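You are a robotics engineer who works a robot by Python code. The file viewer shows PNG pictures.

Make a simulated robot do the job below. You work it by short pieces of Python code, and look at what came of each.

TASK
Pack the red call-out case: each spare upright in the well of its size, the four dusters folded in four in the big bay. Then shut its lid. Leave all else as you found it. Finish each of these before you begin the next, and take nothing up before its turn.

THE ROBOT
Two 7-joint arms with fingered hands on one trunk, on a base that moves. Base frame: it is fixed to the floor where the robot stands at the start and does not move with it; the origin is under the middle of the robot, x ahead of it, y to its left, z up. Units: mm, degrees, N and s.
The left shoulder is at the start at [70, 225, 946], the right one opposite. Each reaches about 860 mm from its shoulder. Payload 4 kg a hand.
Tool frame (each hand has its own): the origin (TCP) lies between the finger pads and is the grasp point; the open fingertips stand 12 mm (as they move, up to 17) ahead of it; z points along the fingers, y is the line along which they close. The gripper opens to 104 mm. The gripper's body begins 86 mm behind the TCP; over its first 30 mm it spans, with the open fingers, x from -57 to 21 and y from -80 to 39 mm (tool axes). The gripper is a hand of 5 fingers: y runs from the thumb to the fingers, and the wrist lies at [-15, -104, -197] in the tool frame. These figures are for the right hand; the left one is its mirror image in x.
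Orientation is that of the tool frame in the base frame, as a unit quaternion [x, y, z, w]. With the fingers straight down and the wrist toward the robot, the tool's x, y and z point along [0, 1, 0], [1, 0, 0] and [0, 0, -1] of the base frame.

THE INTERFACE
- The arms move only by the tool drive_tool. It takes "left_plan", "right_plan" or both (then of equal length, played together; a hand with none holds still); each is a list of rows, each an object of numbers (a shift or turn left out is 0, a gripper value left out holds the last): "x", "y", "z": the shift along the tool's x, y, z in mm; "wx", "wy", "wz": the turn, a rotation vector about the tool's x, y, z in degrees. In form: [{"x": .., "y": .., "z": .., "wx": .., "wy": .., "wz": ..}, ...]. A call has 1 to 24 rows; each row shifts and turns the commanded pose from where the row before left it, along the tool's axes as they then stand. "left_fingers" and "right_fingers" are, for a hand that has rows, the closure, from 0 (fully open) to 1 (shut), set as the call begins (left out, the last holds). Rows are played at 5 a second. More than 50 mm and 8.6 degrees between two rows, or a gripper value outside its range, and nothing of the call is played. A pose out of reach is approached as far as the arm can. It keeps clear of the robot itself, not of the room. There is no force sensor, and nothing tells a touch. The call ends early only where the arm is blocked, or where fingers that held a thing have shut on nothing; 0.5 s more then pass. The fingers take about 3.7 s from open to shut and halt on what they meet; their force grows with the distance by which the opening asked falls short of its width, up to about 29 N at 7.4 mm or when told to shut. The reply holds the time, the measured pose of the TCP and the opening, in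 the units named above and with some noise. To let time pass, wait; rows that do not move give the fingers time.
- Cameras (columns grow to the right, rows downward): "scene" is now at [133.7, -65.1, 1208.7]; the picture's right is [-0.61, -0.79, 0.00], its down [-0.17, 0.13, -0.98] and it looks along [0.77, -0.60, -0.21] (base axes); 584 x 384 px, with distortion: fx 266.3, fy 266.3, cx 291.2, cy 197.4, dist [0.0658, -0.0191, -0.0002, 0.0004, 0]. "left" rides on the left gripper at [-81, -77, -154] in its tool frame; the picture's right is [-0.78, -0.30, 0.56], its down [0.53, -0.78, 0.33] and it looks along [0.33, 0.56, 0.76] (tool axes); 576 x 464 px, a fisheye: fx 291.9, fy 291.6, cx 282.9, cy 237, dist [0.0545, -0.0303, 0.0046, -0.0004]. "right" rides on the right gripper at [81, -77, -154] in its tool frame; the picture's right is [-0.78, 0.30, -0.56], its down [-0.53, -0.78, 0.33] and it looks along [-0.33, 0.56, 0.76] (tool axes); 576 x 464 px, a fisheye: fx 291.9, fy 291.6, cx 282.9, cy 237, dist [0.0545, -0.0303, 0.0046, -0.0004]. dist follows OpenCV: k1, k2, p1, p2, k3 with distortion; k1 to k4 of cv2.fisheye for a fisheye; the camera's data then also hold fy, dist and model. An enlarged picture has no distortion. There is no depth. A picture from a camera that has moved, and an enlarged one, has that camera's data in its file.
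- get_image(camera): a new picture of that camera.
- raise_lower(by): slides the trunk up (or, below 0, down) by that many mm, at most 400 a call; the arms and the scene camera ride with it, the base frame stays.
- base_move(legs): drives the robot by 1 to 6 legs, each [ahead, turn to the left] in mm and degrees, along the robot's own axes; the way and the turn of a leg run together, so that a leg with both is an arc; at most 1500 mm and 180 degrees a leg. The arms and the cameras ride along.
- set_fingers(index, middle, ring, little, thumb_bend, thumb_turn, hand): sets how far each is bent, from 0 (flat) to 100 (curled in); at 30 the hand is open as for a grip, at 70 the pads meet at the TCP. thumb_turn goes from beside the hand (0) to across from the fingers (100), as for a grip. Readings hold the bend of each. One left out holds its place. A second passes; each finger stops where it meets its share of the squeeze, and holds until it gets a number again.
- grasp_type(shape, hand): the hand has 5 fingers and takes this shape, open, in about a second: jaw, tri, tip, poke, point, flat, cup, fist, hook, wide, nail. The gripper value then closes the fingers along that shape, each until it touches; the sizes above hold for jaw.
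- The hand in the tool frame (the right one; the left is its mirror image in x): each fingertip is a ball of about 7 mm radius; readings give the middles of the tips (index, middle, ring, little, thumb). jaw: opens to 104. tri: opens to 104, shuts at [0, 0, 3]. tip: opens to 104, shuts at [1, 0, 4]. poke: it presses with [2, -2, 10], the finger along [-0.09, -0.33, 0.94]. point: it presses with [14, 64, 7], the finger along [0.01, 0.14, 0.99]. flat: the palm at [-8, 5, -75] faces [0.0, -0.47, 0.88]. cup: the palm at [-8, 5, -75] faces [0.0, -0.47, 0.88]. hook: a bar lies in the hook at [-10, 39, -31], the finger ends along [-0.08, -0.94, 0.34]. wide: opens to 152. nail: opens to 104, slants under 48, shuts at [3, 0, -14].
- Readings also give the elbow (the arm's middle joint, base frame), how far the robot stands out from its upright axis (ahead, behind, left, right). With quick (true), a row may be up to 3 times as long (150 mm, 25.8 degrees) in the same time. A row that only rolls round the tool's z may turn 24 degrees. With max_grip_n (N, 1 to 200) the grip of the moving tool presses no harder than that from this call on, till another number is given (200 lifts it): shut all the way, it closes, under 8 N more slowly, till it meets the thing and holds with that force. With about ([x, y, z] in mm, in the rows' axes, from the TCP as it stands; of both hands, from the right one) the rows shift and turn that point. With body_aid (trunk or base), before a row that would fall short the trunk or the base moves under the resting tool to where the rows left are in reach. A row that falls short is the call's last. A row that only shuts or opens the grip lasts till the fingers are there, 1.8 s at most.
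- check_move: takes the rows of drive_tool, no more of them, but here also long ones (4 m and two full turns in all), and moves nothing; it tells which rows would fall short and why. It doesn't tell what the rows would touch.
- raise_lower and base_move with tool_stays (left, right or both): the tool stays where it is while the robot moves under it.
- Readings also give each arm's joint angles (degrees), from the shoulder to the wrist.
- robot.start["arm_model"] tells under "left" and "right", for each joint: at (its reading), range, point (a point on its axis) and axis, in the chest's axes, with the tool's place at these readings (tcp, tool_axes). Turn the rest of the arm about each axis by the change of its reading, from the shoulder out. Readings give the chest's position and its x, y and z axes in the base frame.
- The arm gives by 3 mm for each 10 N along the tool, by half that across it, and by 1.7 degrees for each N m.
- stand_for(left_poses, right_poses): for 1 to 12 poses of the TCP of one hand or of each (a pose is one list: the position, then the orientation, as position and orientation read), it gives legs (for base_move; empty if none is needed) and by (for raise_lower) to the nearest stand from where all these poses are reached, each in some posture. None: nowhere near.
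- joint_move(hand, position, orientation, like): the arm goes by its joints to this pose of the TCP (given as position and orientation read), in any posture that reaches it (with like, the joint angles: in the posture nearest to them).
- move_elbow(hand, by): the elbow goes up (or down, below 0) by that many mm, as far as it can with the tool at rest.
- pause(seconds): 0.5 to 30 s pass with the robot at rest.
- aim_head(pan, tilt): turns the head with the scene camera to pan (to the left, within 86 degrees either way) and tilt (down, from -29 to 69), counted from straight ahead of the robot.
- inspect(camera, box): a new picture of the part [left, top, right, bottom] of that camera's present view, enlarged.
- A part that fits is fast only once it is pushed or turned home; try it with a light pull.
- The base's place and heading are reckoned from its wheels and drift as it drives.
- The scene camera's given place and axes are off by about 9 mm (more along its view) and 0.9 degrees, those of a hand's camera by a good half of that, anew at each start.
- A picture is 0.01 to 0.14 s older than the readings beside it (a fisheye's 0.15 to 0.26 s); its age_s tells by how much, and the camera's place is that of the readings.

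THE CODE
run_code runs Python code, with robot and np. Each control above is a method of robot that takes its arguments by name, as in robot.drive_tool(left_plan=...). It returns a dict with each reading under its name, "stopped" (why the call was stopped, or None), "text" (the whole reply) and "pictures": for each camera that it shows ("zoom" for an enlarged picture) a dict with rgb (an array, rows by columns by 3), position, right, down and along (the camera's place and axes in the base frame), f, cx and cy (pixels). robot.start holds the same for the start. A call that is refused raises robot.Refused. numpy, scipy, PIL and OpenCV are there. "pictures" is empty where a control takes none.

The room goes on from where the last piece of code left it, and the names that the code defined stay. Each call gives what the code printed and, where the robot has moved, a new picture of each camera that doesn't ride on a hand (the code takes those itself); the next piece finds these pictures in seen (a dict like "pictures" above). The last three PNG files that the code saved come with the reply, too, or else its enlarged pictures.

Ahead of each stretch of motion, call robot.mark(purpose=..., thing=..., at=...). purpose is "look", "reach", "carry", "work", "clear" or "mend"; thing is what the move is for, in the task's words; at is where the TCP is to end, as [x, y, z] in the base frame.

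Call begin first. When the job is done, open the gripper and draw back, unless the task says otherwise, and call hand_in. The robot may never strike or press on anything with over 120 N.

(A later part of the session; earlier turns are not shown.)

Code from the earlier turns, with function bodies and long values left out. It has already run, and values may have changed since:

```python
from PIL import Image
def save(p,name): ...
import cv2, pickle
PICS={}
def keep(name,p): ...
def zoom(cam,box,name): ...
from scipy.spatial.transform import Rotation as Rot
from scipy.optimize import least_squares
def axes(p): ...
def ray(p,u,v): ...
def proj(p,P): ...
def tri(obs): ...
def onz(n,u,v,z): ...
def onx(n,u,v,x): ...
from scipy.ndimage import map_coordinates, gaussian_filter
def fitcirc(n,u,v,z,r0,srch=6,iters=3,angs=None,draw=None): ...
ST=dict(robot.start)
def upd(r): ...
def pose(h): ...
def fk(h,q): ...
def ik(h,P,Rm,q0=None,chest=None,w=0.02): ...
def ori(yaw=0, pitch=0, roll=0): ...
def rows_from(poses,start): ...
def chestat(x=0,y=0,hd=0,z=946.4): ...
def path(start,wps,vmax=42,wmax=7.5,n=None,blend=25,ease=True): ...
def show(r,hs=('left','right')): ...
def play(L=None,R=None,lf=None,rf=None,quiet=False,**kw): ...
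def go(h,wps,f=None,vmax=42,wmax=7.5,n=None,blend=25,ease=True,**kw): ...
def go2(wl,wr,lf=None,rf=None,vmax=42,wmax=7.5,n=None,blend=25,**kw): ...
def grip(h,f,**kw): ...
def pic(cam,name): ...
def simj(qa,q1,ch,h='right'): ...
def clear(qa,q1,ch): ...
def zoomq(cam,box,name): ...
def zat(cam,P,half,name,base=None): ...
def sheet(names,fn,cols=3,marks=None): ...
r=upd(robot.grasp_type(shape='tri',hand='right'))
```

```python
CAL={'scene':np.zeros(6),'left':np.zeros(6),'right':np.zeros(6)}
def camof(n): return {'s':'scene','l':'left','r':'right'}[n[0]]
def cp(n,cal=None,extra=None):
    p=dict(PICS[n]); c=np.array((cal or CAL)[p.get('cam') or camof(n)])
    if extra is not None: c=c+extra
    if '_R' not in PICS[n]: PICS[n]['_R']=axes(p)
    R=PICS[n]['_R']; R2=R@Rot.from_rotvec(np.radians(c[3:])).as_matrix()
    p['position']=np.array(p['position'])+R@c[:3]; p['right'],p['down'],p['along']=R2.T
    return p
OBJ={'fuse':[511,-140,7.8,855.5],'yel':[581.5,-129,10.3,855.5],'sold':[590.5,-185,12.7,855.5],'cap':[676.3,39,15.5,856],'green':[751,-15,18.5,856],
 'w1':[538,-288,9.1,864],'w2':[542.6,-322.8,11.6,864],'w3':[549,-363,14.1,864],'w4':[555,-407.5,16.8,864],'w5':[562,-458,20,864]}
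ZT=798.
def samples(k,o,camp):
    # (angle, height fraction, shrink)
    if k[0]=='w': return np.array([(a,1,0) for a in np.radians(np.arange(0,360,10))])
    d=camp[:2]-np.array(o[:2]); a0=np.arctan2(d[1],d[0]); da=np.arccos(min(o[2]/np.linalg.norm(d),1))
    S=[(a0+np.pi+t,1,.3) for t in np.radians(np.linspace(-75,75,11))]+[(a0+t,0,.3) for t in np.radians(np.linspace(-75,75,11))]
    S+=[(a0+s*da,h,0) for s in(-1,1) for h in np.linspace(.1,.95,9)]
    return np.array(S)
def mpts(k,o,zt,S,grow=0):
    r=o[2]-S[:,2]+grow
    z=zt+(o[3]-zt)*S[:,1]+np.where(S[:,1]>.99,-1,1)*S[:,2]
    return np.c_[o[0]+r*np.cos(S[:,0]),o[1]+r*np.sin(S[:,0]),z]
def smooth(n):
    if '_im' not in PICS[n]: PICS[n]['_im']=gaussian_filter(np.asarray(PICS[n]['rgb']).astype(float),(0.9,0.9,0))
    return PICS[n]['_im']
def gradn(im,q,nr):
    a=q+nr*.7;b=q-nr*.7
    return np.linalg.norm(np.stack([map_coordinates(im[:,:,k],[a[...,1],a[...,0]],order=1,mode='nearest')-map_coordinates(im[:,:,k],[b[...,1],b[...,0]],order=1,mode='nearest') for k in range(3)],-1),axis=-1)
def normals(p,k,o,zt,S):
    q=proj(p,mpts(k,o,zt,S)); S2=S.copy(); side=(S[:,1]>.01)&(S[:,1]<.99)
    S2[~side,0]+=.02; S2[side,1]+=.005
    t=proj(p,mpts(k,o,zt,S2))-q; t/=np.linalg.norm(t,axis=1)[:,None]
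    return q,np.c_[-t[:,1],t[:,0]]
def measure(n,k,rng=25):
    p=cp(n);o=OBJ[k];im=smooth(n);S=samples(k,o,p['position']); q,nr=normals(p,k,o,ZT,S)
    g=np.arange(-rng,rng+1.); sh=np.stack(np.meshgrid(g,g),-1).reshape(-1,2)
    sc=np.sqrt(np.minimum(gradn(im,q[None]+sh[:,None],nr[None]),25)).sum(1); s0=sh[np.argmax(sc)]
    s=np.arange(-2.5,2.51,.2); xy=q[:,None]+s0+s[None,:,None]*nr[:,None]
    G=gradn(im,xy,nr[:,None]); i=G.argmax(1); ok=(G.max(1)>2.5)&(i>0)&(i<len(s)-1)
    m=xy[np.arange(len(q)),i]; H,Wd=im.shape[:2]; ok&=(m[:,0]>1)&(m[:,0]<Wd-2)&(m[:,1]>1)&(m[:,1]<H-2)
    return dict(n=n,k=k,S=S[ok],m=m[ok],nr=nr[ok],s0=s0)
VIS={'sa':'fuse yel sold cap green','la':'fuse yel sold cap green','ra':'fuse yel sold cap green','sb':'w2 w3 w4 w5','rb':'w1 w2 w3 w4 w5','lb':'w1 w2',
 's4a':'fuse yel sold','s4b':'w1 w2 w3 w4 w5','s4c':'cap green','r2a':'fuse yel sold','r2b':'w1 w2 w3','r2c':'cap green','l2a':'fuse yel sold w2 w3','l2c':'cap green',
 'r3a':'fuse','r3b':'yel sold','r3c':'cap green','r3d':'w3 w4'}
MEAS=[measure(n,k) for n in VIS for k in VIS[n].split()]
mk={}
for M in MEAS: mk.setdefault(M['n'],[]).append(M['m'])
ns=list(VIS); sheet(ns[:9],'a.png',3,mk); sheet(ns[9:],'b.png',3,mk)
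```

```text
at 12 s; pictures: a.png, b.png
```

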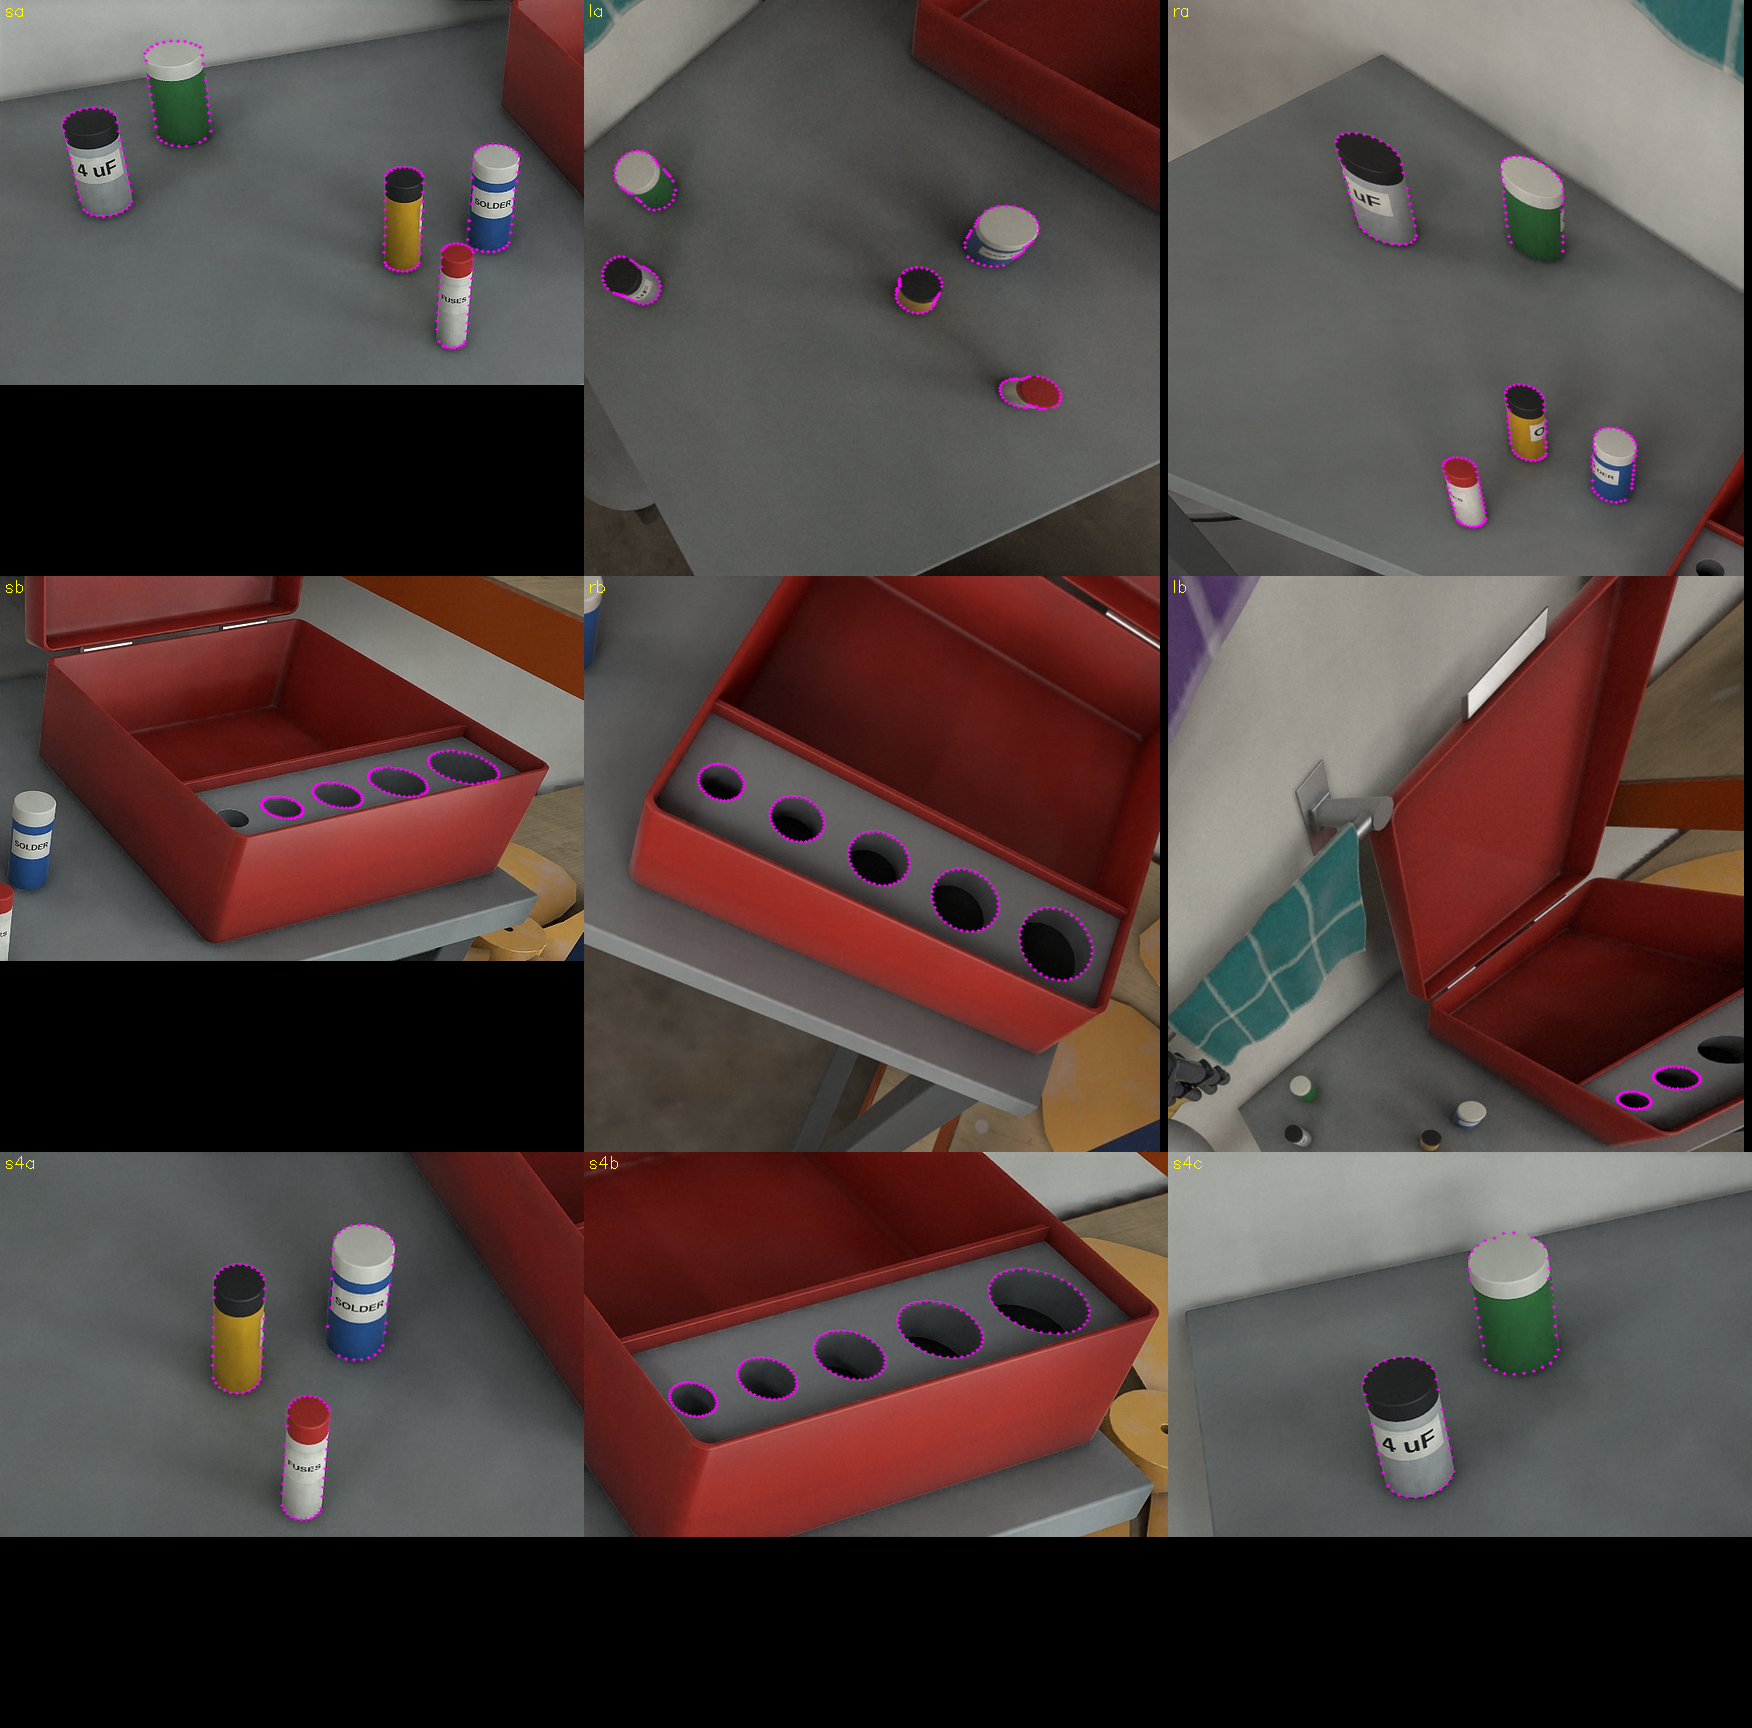

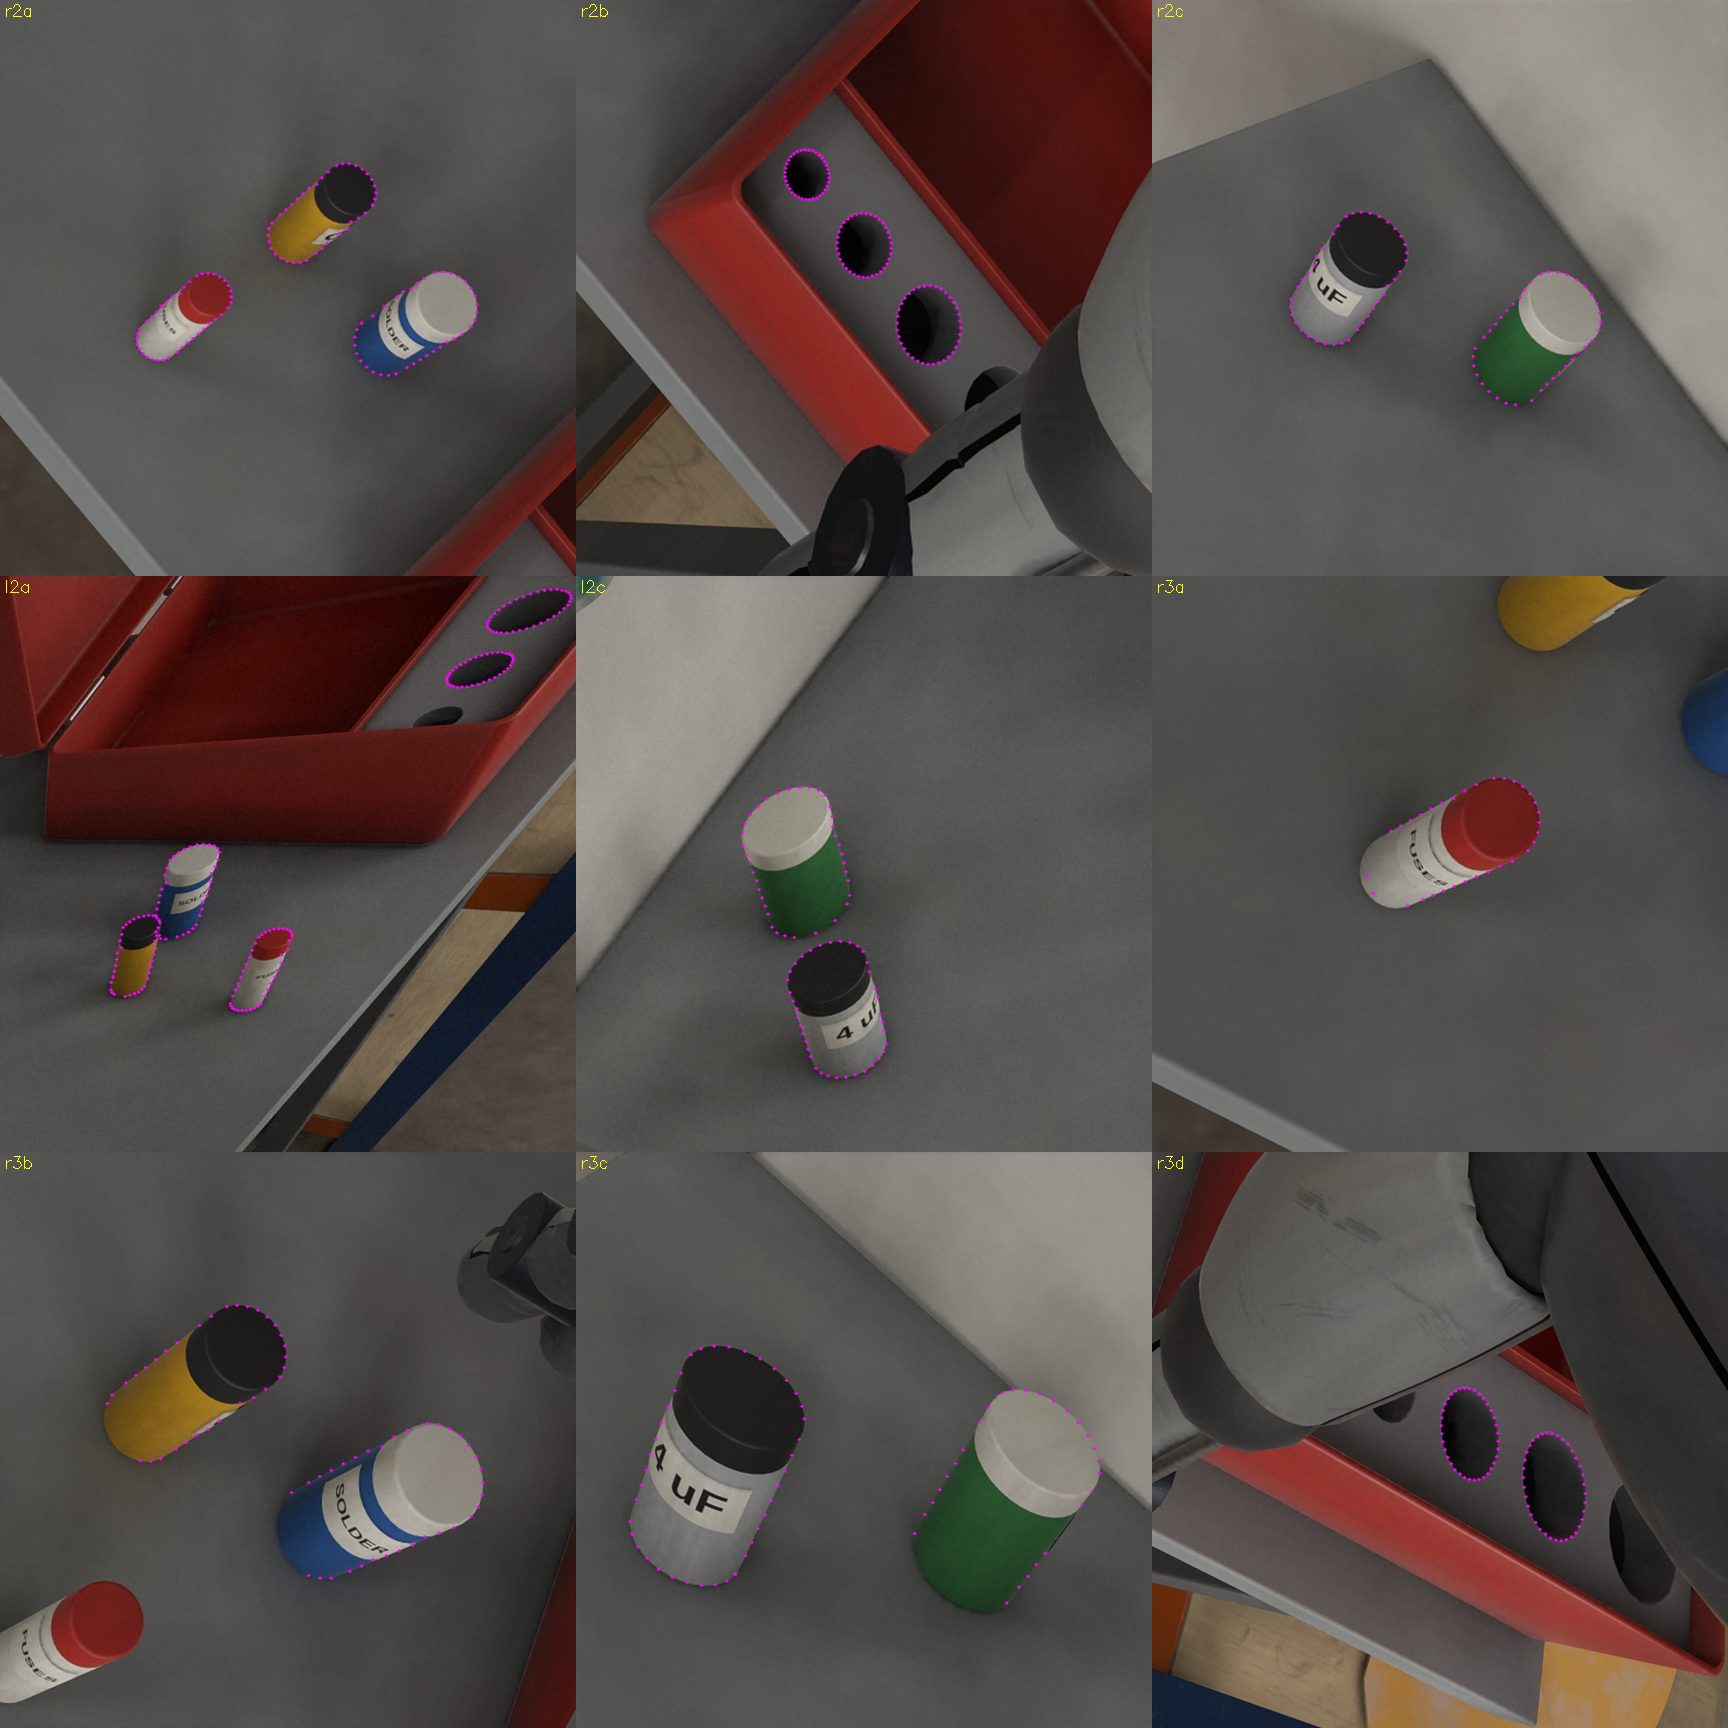

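```python
def station(n):
    p=PICS[n]; return (camof(n),)+tuple(np.round(np.array(p['position'])/6))
def stations(ns):
    reps=[];out={}
    for n in ns:
        for i,m in enumerate(reps):
            if camof(m)==camof(n) and np.linalg.norm(np.array(PICS[m]['position'])-PICS[n]['position'])<2 and np.linalg.norm(np.array(PICS[m]['along'])-PICS[n]['along'])<.004: out[n]=i;break
        else: out[n]=len(reps);reps.append(n)
    return out,len(reps)
def BA(MEAS,verbose=True):
    global ZT
    ks=list(OBJ); st,ns=stations(sorted({M['n'] for M in MEAS})); cams=['scene','left','right']
    x0=np.r_[np.concatenate([CAL[c] for c in cams]),np.array([OBJ[k] for k in ks]).ravel(),ZT,np.zeros(6*ns)]
    nO=18+4*len(ks)
    def unpack(x): return {c:x[6*i:6*i+6] for i,c in enumerate(cams)},{k:x[18+4*i:22+4*i] for i,k in enumerate(ks)},x[nO],x[nO+1:].reshape(-1,6)
    def f(x):
        cal,ob,zt,ex=unpack(x); P={n:cp(n,cal,ex[st[n]]) for n in st}; r=[]
        for M in MEAS:
            e=((proj(P[M['n']],mpts(M['k'],ob[M['k']],zt,M['S']))-M['m'])*M['nr']).sum(1)
            e=e/0.6; r.append(np.sign(e)*np.sqrt(np.log1p(e*e))*0.5)
        r+= [cal['scene']/[5,5,7,.52,.52,.52],cal['left']/[3,3,4,.3,.3,.3],cal['right']/[3,3,4,.3,.3,.3],(ex/[.4,.4,.4,.04,.04,.04]).ravel()]
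        r.append(np.array([ob[k][3]-ob['w3'][3] for k in ks if k[0]=='w'])/.05)
        return np.concatenate(r)
    s=least_squares(f,x0,max_nfev=40)
    cal,ob,zt,ex=unpack(s.x); sd=np.sqrt(np.diag(np.linalg.pinv(s.jac.T@s.jac))); sc,so,sz,_=unpack(sd)
    for c in cams: CAL[c]=cal[c].copy()
    for k in ks: OBJ[k]=ob[k].copy()
    ZT=zt
    if verbose:
        print('cost',s.cost,len(s.fun),'ZT',zt,sz)
        for c in cams: print(c,cal[c],sc[c])
        for k in ks: print(k,ob[k],so[k])
        print(abs(ex).max(0))
BA(MEAS,False)
MEAS=[measure(n,k,4) for n in VIS for k in VIS[n].split()]
BA(MEAS)
```

```text
cost 79.18882682903465 2223 ZT 795.8072332130089 2.367135830519875
scene [-4.71 -2.17  0.11 -0.18 -0.17 -0.13] [1.22 1.93 1.91 0.08 0.07 0.07]
left [ 2.34 -3.88 -0.17 -0.2  -0.35 -0.01] [1.62 1.36 2.08 0.08 0.08 0.08]
right [-4.04 -1.41 -2.78 -0.12  0.13 -0.1 ] [1.53 1.31 1.99 0.07 0.06 0.07]
fuse [ 511.98 -137.04    8.07  854.86] [1.18 1.09 0.04 2.34]
yel [ 582.66 -126.37   10.51  854.94] [1.19 1.12 0.05 2.35]
sold [ 592.42 -182.29   13.    855.06] [1.2  1.12 0.05 2.36]
cap [678.83  43.38  15.75 855.05] [1.21 1.18 0.05 2.36]
green [754.59 -10.39  18.77 855.66] [1.23 1.21 0.07 2.37]
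w1 [ 540.11 -285.55    9.15  862.81] [1.22 1.12 0.05 2.35]
w2 [ 544.89 -319.84   11.63  862.8 ] [1.24 1.13 0.05 2.35]
w3 [ 550.37 -359.16   14.12  862.81] [1.25 1.14 0.04 2.35]
w4 [ 556.59 -403.73   16.89  862.81] [1.28 1.16 0.06 2.35]
w5 [ 563.66 -454.19   20.04  862.81] [1.31 1.19 0.08 2.35]
[0.22 0.14 0.08 0.01 0.02 0.01]
at 12 s; pictures: none, as the robot has not moved
```

```python
def tips(h):
    p,R=pose(h); return R.apply(np.array(ST[h+'_fingertips']))+p
def ballring(p,C,r=7,n=16):
    d=C-p['position'];d/=np.linalg.norm(d);a=np.cross(d,[0,0,1.]);a/=np.linalg.norm(a);b=np.cross(d,a)
    t=np.linspace(0,2*np.pi,n,endpoint=False); return proj(p,C+r*(np.cos(t)[:,None]*a+np.sin(t)[:,None]*b))
def ring(p,c,r,z,n=24):
    t=np.linspace(0,2*np.pi,n,endpoint=False); return proj(p,np.c_[c[0]+r*np.cos(t),c[1]+r*np.sin(t),np.full(n,z)])
o=OBJ['fuse']
robot.mark(purpose='reach',thing='spare (fuses)',at=[o[0],o[1],848])
r=go('right',[([o[0],o[1],915],ori(0)),([o[0],o[1],874],ori(0))],f=1-36/103,vmax=18,n=10)
print(r['right_fingertips'],r['t'])
tp=tips('right'); print(tp)
zat('right',pose('right')[0]-[0,0,15],60,'r4a'); zat('scene',pose('right')[0]-[0,0,15],32,'s6a'); zat('left',pose('right')[0]-[0,0,15],40,'l4a')
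mk={n:[ballring(cp(n),tp[i]) for i in(0,1,4)]+[ring(cp(n),o,o[2],o[3])] for n in['r4a','s6a','l4a']}
sheet(list(mk),'a.png',3,mk)
```

```text
right [511.6, -136.9, 874.2] w 35.9 q [52.8, 39.4, -57.0, 121.1, 34.4, -94.2, 62.1] el [288.0, -422.0, 974.0]
[[9.5, 25.8, 3.0], [-9.8, 25.0, 3.6], [-25.0, -7.2, -55.0], [-36.1, -7.9, -61.2], [-0.7, -25.8, 3.2]] 14.8
[[ 537.38 -127.36  871.13]
 [ 536.6  -146.66  870.53]
 [ 504.59 -161.91  929.22]
 [ 503.92 -173.01  935.42]
 [ 485.79 -137.64  871.07]]
at 15 s; pictures: scene, a.png
```

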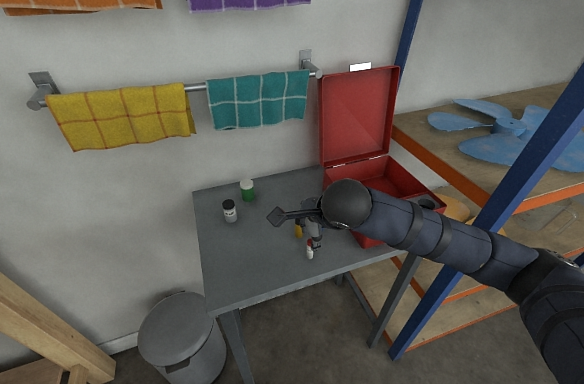

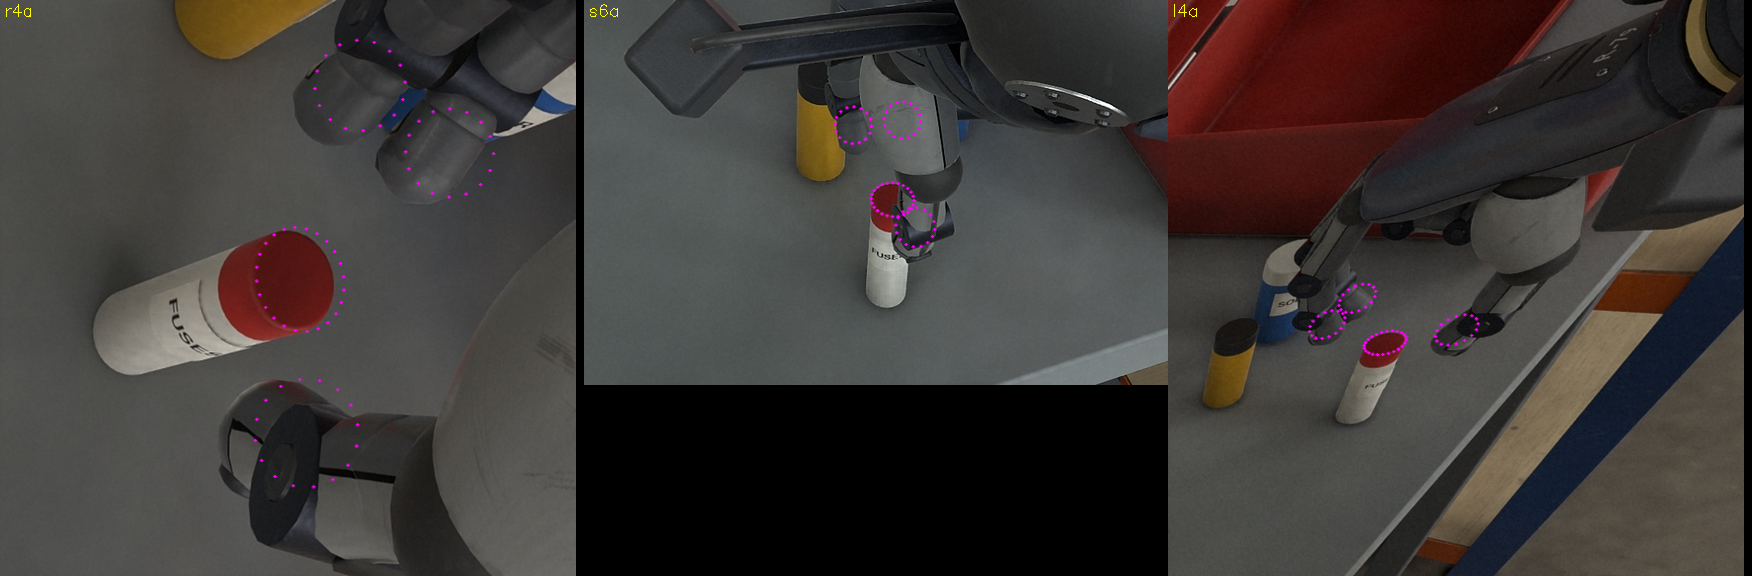

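```python
upd(robot.get_image(camera='right')); print(ST['right_position'],ST['right_orientation'],ST['t'])
zat('right',pose('right')[0]-[0,0,15],60,'r4a'); zat('right',[715,10,840],48,'r4c'); zat('right',[582,-126,830],48,'r4b')
VIS.update({'r4a':'fuse','r4c':'cap green','r4b':'yel'})
MEAS+=[measure(n,k) for n in ['r4a','r4b','r4c'] for k in VIS[n].split()]
print([(M['n'],M['k'],M['s0'],len(M['m'])) for M in MEAS[-4:]])
BA(MEAS)
o=OBJ['fuse']
mk={n:[ballring(cp(n),tp[i]) for i in(0,1,4)]+[ring(cp(n),OBJ[k],OBJ[k][2],OBJ[k][3]) for k in VIS[n].split()] for n in['r4a','r4b','r4c']}
sheet(list(mk),'a.png',3,mk)
```

```text
[511.6, -136.9, 874.2] [0.707, 0.708, -0.001, -0.001] 14.8
[('r4a', 'fuse', array([-7.,  1.]), 40), ('r4b', 'yel', array([-8.,  3.]), 39), ('r4c', 'cap', array([-3.,  4.]), 40), ('r4c', 'green', array([-4.,  5.]), 38)]
cost 95.12673743611417 2386 ZT 794.856304722573 2.3302198016249136
scene [-4.93 -1.96  0.15 -0.2  -0.17 -0.16] [1.16 1.92 1.87 0.08 0.07 0.06]
left [ 2.02 -3.72  0.45 -0.21 -0.32 -0.03] [1.59 1.32 2.04 0.08 0.08 0.07]
right [-3.72 -1.64 -2.72 -0.13  0.11 -0.13] [1.5  1.21 1.95 0.07 0.05 0.06]
fuse [ 512.31 -137.02    8.08  854.03] [1.08 0.98 0.03 2.31]
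yel [ 583.08 -126.32   10.53  854.05] [1.08 1.   0.04 2.32]
sold [ 592.87 -182.32   13.02  854.22] [1.08 1.   0.05 2.32]
cap [679.3   43.67  15.78 854.15] [1.1  1.06 0.04 2.32]
green [755.06 -10.15  18.8  854.79] [1.11 1.08 0.06 2.33]
w1 [ 540.54 -285.74    9.17  861.99] [1.1  0.99 0.05 2.32]
w2 [ 545.35 -320.09   11.65  861.98] [1.11 0.99 0.05 2.32]
w3 [ 550.85 -359.47   14.14  861.99] [1.13 1.   0.04 2.32]
w4 [ 557.09 -404.12   16.92  861.99] [1.15 1.02 0.06 2.32]
w5 [ 564.21 -454.66   20.07  861.99] [1.18 1.03 0.08 2.32]
[0.48 0.28 0.48 0.02 0.03 0.02]
at 15 s; pictures: a.png
```

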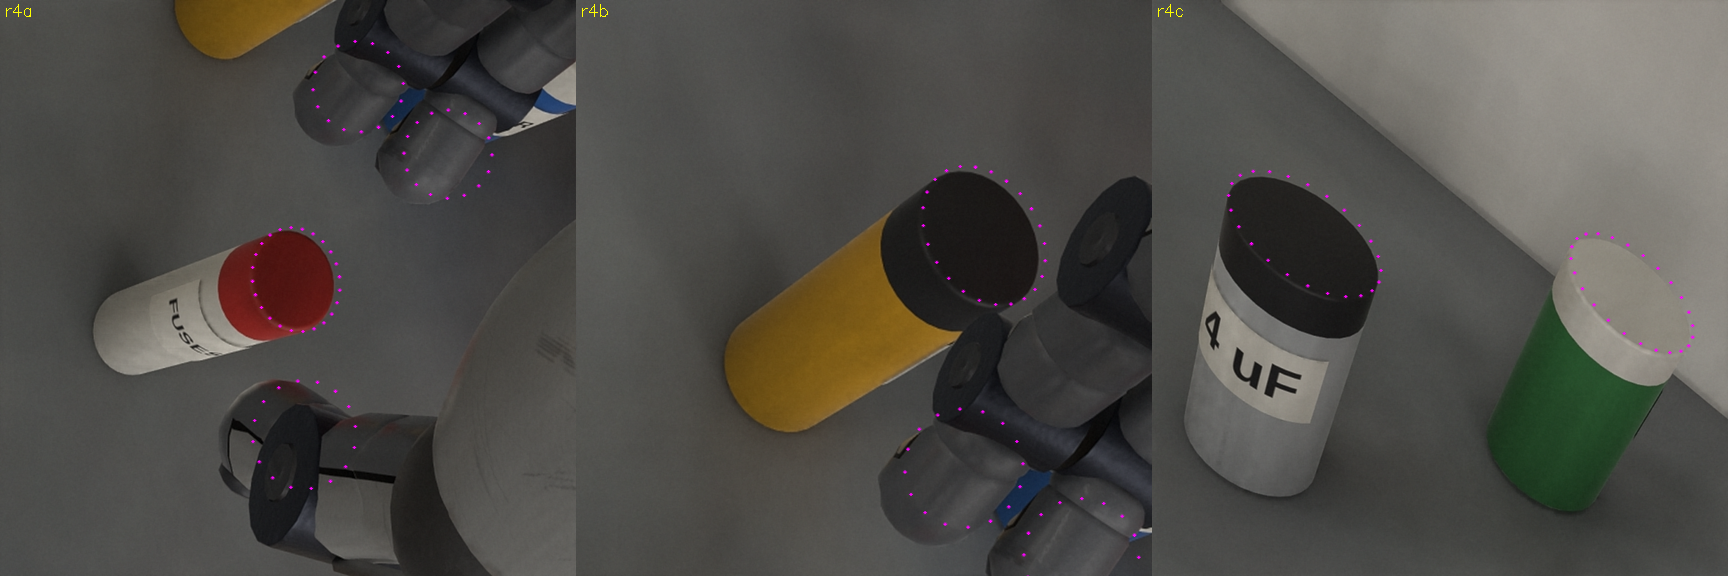

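```python
def wait(s=.5): return upd(robot.pause(seconds=s))
wait(); print(ST['right_position'],ST['right_orientation'],ST['t'])
zat('right',pose('right')[0]-[0,0,15],60,'r4a'); zat('right',[715,10,840],48,'r4c'); zat('right',[582,-126,830],48,'r4b')
MEAS=[M for M in MEAS if not M['n'].startswith('r4')]
MEAS+=[measure(n,k) for n in ['r4a','r4b','r4c'] for k in VIS[n].split()]
print([(M['n'],M['k'],M['s0'],len(M['m'])) for M in MEAS[-4:]])
BA(MEAS)
tp=tips('right')
mk={n:[ballring(cp(n),tp[i]) for i in(0,1,4)]+[ring(cp(n),OBJ[k],OBJ[k][2],OBJ[k][3]) for k in VIS[n].split()] for n in['r4a','r4b','r4c']}
sheet(list(mk),'a.png',3,mk)
```

```text
[511.6, -136.9, 874.3] [0.707, 0.708, -0.001, -0.001] 15.3
[('r4a', 'fuse', array([1., 1.]), 40), ('r4b', 'yel', array([1., 0.]), 36), ('r4c', 'cap', array([-1., -2.]), 40), ('r4c', 'green', array([ 0., -2.]), 32)]
cost 88.2009745775041 2377 ZT 795.6590878847578 2.330083324443958
scene [-4.89 -2.3   0.22 -0.2  -0.19 -0.16] [1.16 1.91 1.87 0.08 0.07 0.06]
left [ 2.02 -3.78  0.13 -0.22 -0.34 -0.02] [1.59 1.32 2.04 0.08 0.08 0.07]
right [-4.1  -1.75 -2.58 -0.12  0.12 -0.12] [1.5  1.21 1.95 0.07 0.05 0.06]
fuse [ 512.13 -136.74    8.07  854.79] [1.08 0.98 0.03 2.31]
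yel [ 582.82 -126.04   10.52  854.78] [1.07 1.   0.04 2.32]
sold [ 592.61 -181.95   13.    854.92] [1.08 1.   0.05 2.32]
cap [678.95  43.78  15.77 854.82] [1.1  1.06 0.04 2.32]
green [754.73  -9.95  18.79 855.38] [1.11 1.08 0.06 2.33]
w1 [ 540.34 -285.23    9.15  862.7 ] [1.1  0.99 0.05 2.32]
w2 [ 545.14 -319.53   11.64  862.69] [1.11 0.99 0.05 2.32]
w3 [ 550.64 -358.84   14.12  862.7 ] [1.13 1.   0.04 2.32]
w4 [ 556.88 -403.41   16.89  862.7 ] [1.15 1.02 0.06 2.32]
w5 [ 563.98 -453.87   20.04  862.7 ] [1.18 1.03 0.08 2.32]
[0.22 0.18 0.12 0.01 0.02 0.01]
at 15 s; pictures: scene, a.png
```

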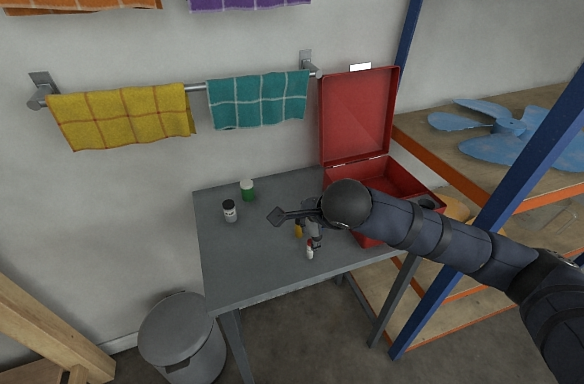

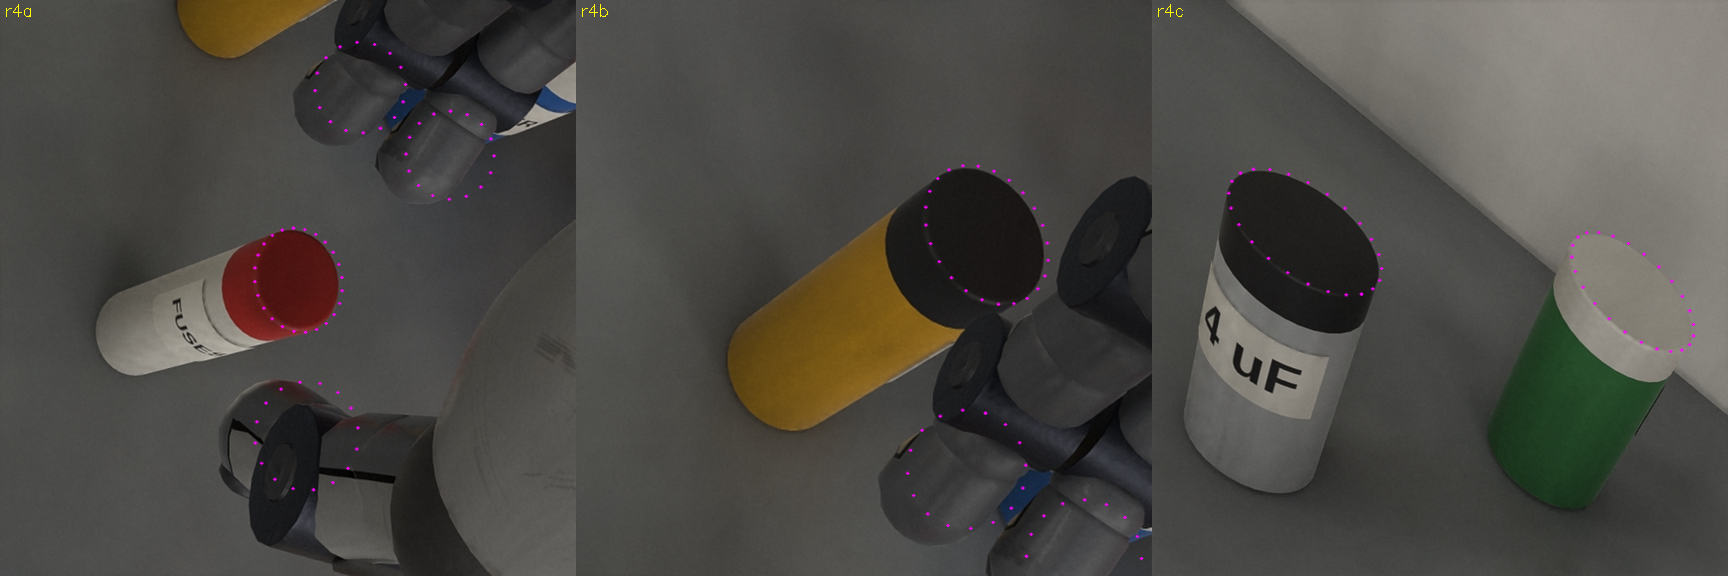

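```python
o=OBJ['fuse']
robot.mark(purpose='reach',thing='spare (fuses)',at=[o[0]-1.7,o[1],847])
r=go('right',[([o[0]-1.7,o[1]+.2,847],ori(0))],vmax=12,n=4)
r=grip('right',1,max_grip_n=7)
wait(); print(ST['right_fingertips'],ST['right_grip_width'])
tp=tips('right')
zat('right',pose('right')[0]-[0,0,20],60,'r5a'); zat('scene',pose('right')[0]-[0,0,20],32,'s7a'); zat('left',pose('right')[0]-[0,0,20],40,'l5a')
mk={n:[ballring(cp(n),tp[i]) for i in(0,1,4)]+[ring(cp(n),o,o[2],o[3]),ring(cp(n),o,o[2],ZT)] for n in['r5a','s7a','l5a']}
sheet(list(mk),'a.png',3,mk)
```

```text
right [510.2, -136.0, 846.3] w 35.9 q [49.6, 39.6, -58.7, 120.3, 30.5, -91.2, 63.0] el [279.0, -422.0, 962.0]
right [510.2, -136.1, 846.7] w 8.6 q [49.6, 39.6, -58.7, 120.4, 30.6, -91.3, 63.0] el [279.0, -422.0, 962.0]
[[8.9, 9.3, 4.5], [-9.7, 9.5, 3.9], [-24.6, -6.5, -59.8], [-35.0, -7.1, -65.9], [0.1, -13.5, 3.0]]
[[8.9, 9.3, 4.5], [-9.7, 9.5, 3.9], [-24.6, -6.1, -64.7], [-37.3, -6.2, -68.7], [1.0, -14.6, 3.6]] 9.1
at 19 s; pictures: scene, a.png
```

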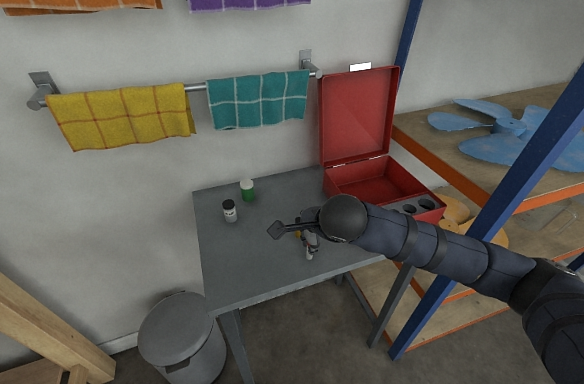

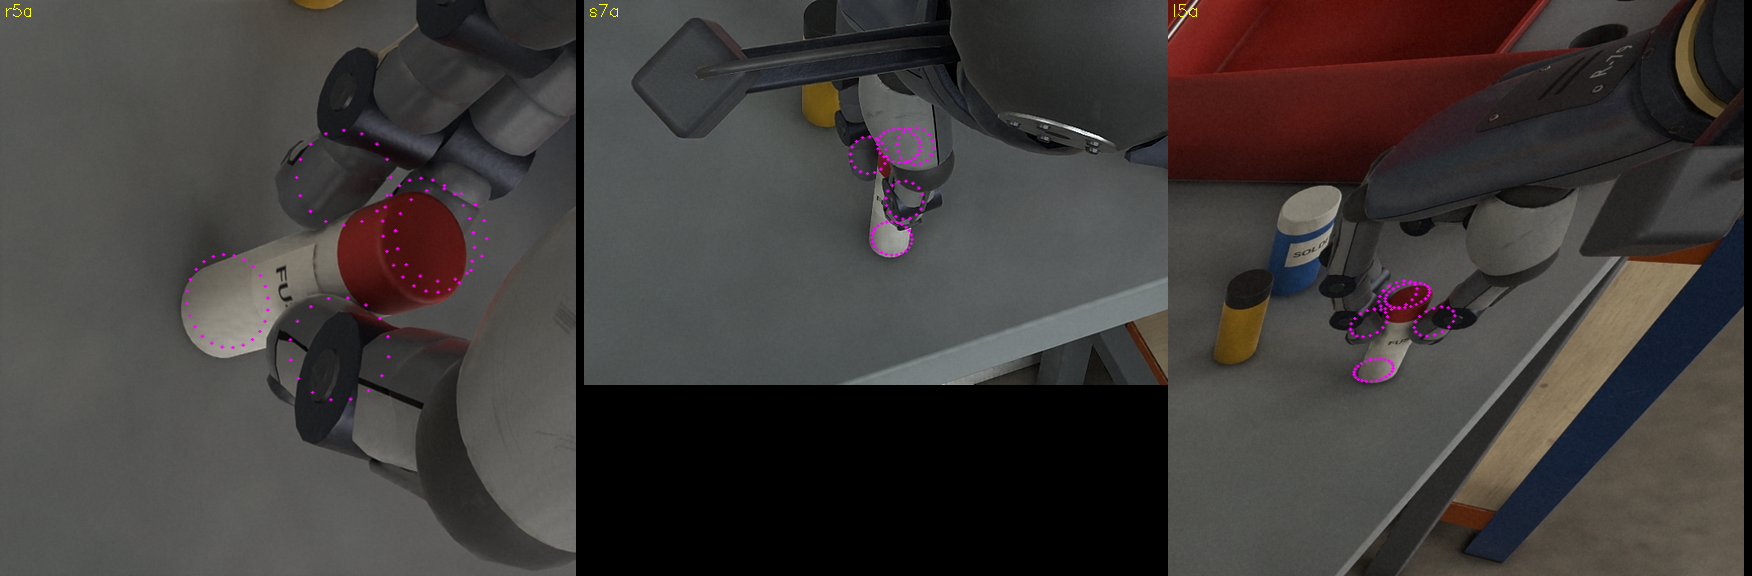

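```python
def cylS(B,ax,r,camp):
    e1=np.cross([0,1.,0],ax);e1/=np.linalg.norm(e1);e2=np.cross(ax,e1)
    d=camp-B; a0=np.arctan2(d@e2,d@e1); da=np.arccos(min(r/np.hypot(d@e1,d@e2),1))
    S=[(a0+np.pi+t,1,.3) for t in np.radians(np.linspace(-75,75,13))]+[(a0+t,0,.3) for t in np.radians(np.linspace(-75,75,13))]
    S+=[(a0+s*da,h,0) for s in(-1,1) for h in np.linspace(.06,.97,14)]
    return np.array(S)
def cylP(x,r,Lh,S):
    ax=np.array([x[3]/Lh,x[4]/Lh,1]);ax/=np.linalg.norm(ax);e1=np.cross([0,1.,0],ax);e1/=np.linalg.norm(e1);e2=np.cross(ax,e1)
    rr=r-S[:,2];h=S[:,1]*Lh+np.where(S[:,1]>.99,-1,1)*S[:,2]
    return x[:3]+rr[:,None]*(np.cos(S[:,0])[:,None]*e1+np.sin(S[:,0])[:,None]*e2)+h[:,None]*ax
def fitcyl(ns,x0,r,Lh,sig=(3,3,1.5,3,3),spread=2.0):
    # x = bottom centre xyz, top-minus-bottom dx, dy
    x0=np.array(x0,float);P={n:cp(n) for n in ns};rng=np.random.default_rng(0)
    def geo(n,x):
        ax=np.array([x[3]/Lh,x[4]/Lh,1]);ax/=np.linalg.norm(ax)
        S=cylS(x[:3],ax,r,P[n]['position']);q=proj(P[n],cylP(x,r,Lh,S));S2=S.copy();side=(S[:,1]>.01)&(S[:,1]<.99)
        S2[~side,0]+=.02;S2[side,1]+=.005;t=proj(P[n],cylP(x,r,Lh,S2))-q;t/=np.linalg.norm(t,axis=1)[:,None]
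        return S,q,np.c_[-t[:,1],t[:,0]]
    def refine(x,ws):
        for w in ws:
            Ms=[]
            for n in ns:
                S,q,nr=geo(n,x); sc=P[n]['f']/np.linalg.norm(x[:3]-P[n]['position'])
                s=np.arange(-w*sc-1,w*sc+1.01,.25);xy=q[:,None]+s[None,:,None]*nr[:,None];G=gradn(smooth(n),xy,nr[:,None])
                i=(np.sqrt(G)*(1-.3*(s/s[-1])**2)).argmax(1);ok=(G[np.arange(len(q)),i]>3.5)&(i>0)&(i<len(s)-1)
                Ms.append((n,S[ok],xy[np.arange(len(q)),i][ok],nr[ok],sc))
            def f(y):
                e=np.concatenate([((proj(P[n],cylP(y,r,Lh,S))-m)*nr).sum(1)/max(.8,.2*sc) for n,S,m,nr,sc in Ms])
                return np.r_[np.sign(e)*np.sqrt(np.log1p(e*e))*.7,(y-x0)/np.array(sig)]
            s=least_squares(f,x);x=s.x
        score=sum(np.sqrt(np.minimum(gradn(smooth(n),*geo(n,x)[1:]),30)).sum() for n in ns)
        return x,score,np.sqrt(np.diag(np.linalg.inv(s.jac.T@s.jac)))
    best=max([refine(x0+(rng.normal(size=5)*spread*[1,1,.4,1,1] if i else 0),[3,1.5,.8,.5]) for i in range(8)],key=lambda t:t[1])
    x=best[0]; return x,best[2],{n:[geo(n,x)[1]] for n in ns}
def wellshift(n,k):
    # where the well appears in this picture, relative to its model place
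    M=measure(n,k,8);p=cp(n);o=np.array(OBJ[k])
    s=least_squares(lambda d:((proj(p,mpts(k,o+[d[0],d[1],0,0],ZT,M['S']))-M['m'])*M['nr']).sum(1),[0,0],loss='cauchy',f_scale=.6)
    return s.x,int((abs(s.fun)<1).sum())
HELD={}
def hold_model(k,x):
    p,R=pose('right'); HELD['B']=R.inv().apply(x[:3]-p); ax=np.array([x[3],x[4],59.]);HELD['ax']=R.inv().apply(ax/np.linalg.norm(ax))
def held_now():
    p,R=pose('right'); ax=R.apply(HELD['ax']); return np.r_[p+R.apply(HELD['B']),ax[:2]/ax[2]*59]
def pose_for(B,R0):
    ax=R0.apply(HELD['ax']); c=np.cross(ax,[0,0,1.]); R=Rot.from_rotvec(c/max(np.linalg.norm(c),1e-9)*np.arcsin(np.linalg.norm(c)))*R0
    return np.array(B)-R.apply(HELD['B']),R
x,sd,mk=fitcyl(['r5a','l5a','s7a'],[o[0]-1,o[1]+1,ZT,0,0],o[2],59.1,sig=(3,3,.5,3,3)); print(x,sd,o)
hold_model('fuse',x); print(HELD)
w=OBJ['w1']; P,R=pose_for([w[0],w[1],w[3]+8],ori(-8)); p0=pose('right')[0]
robot.mark(purpose='carry',thing='spare (fuses)',at=(P-[0,0,29]).tolist())
r=go('right',[(p0+[0,-5,100],ori(0)),(P+[0,0,30],R),(P,R)],vmax=30,blend=20)
wait()
def lookwell(k,wk,tag):
    o=OBJ[k];w=OBJ[wk];x0=held_now();c=x0[:3]+[0,0,22]
    ns=['r'+tag,'s'+tag,'l'+tag]
    zat('right',c,60,ns[0]);zat('scene',c,32,ns[1]);zat('left',c,40,ns[2])
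    x,sd,mk=fitcyl(ns,x0,o[2],59.1,sig=(1.5,1.5,1,1.5,1.5),spread=1)
    print('pred',x0,'fit',x,'sd',sd,'well',w[:2],'off',x[:2]-w[:2],'well seen',[wellshift(n,wk) for n in ns[:2]])
    for n in ns: mk[n].append(ring(cp(n),w,w[2],w[3]))
    sheet(ns,'a.png',3,mk); return x
x=lookwell('fuse','w1','6a')
```

```text
[ 509.72 -135.88  795.81    0.32   -0.49] [0.11 0.13 0.22 0.15 0.16] [ 512.13 -136.74    8.07  854.79]
{'B': array([ 0.36, -0.48, 50.89]), 'ax': array([-0.01,  0.01, -1.  ])}
right [540.8, -285.8, 921.5] w 8.6 q [52.1, 57.6, -44.7, 117.0, 46.6, -87.2, 52.8] el [228.0, -496.0, 1022.0]
pred [ 540.64 -285.48  870.81   -0.08   -0.34] fit [ 539.78 -285.49  870.8     1.24   -0.19] sd [0.11 0.13 0.2  0.14 0.17] well [ 540.34 -285.23] off [-0.55 -0.26] well seen [(array([-0.04,  0.29]), 23), (array([-0.19, -0.03]), 27)]
at 22 s; pictures: scene, a.png
```

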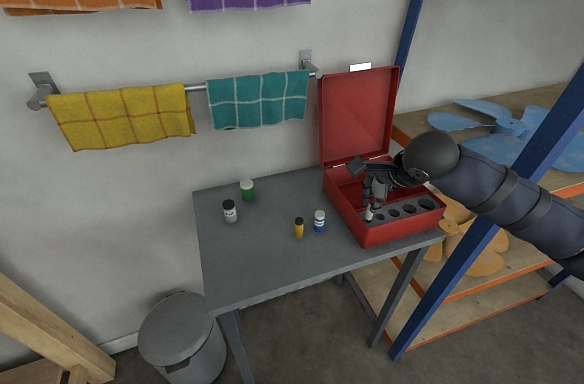

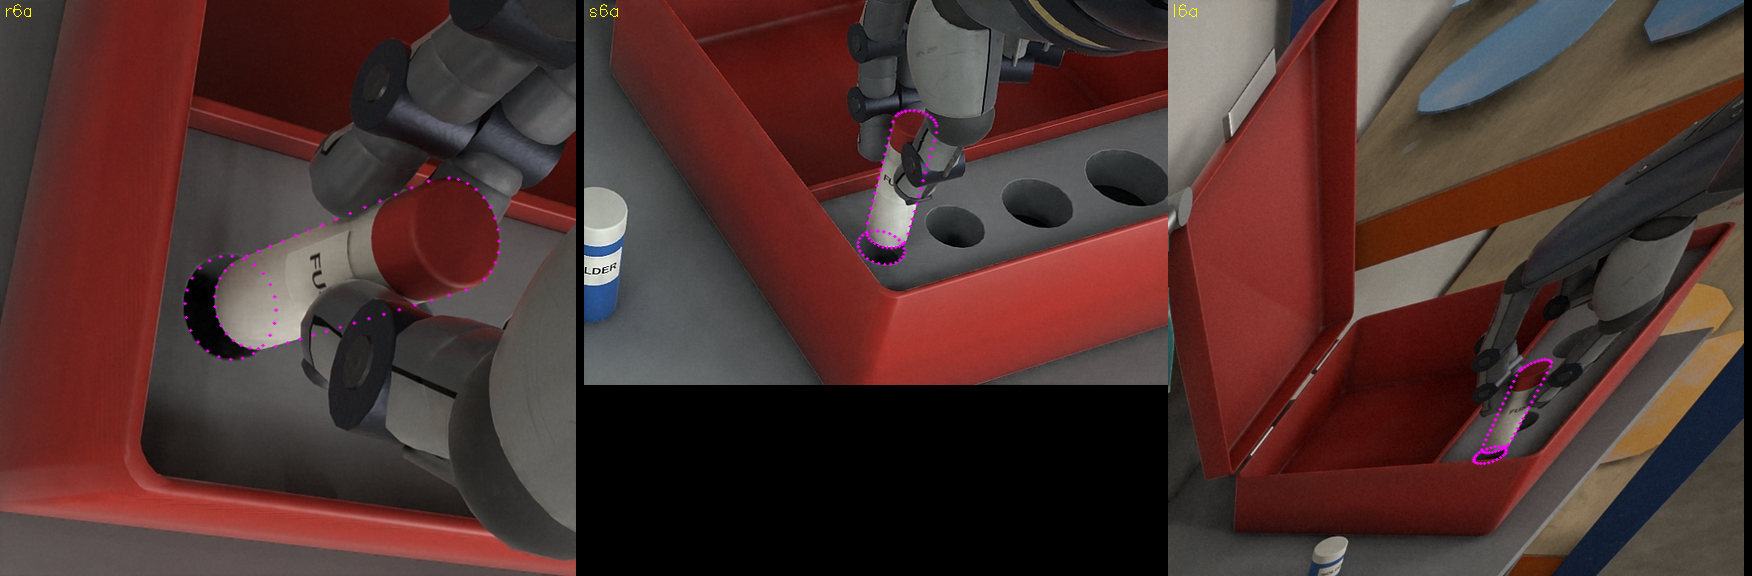

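```python
def insert(x,wk,ws=(0,0)):
    w=OBJ[wk];p,R=pose('right'); d=w[:2]+np.array(ws)-x[:2]-x[3:5]*0.15
    dz=(w[3]-21)-x[2]
    X=[(p+[d[0],d[1],-3],R)]+[(p+[d[0],d[1],z],R) for z in np.linspace(-7,dz,5)]
    r=play(R=X); wait(); return r
insert(x,'w1',(0,.1))
x=lookwell('fuse','w1','7a')
```

```text
right [541.2, -286.0, 892.3] w 8.6 q [48.6, 57.8, -45.9, 116.5, 43.5, -83.6, 53.6] el [220.0, -497.0, 1012.0]
pred [ 541.04 -285.88  841.71   -0.08   -0.34] fit [ 541.05 -287.11  841.85    0.09    1.26] sd [0.19 0.17 0.26 0.21 0.22] well [ 540.34 -285.23] off [ 0.71 -1.88] well seen [(array([-0.21,  0.18]), 17), (array([-0.06,  0.22]), 20)]
at 24 s; pictures: scene, a.png
```

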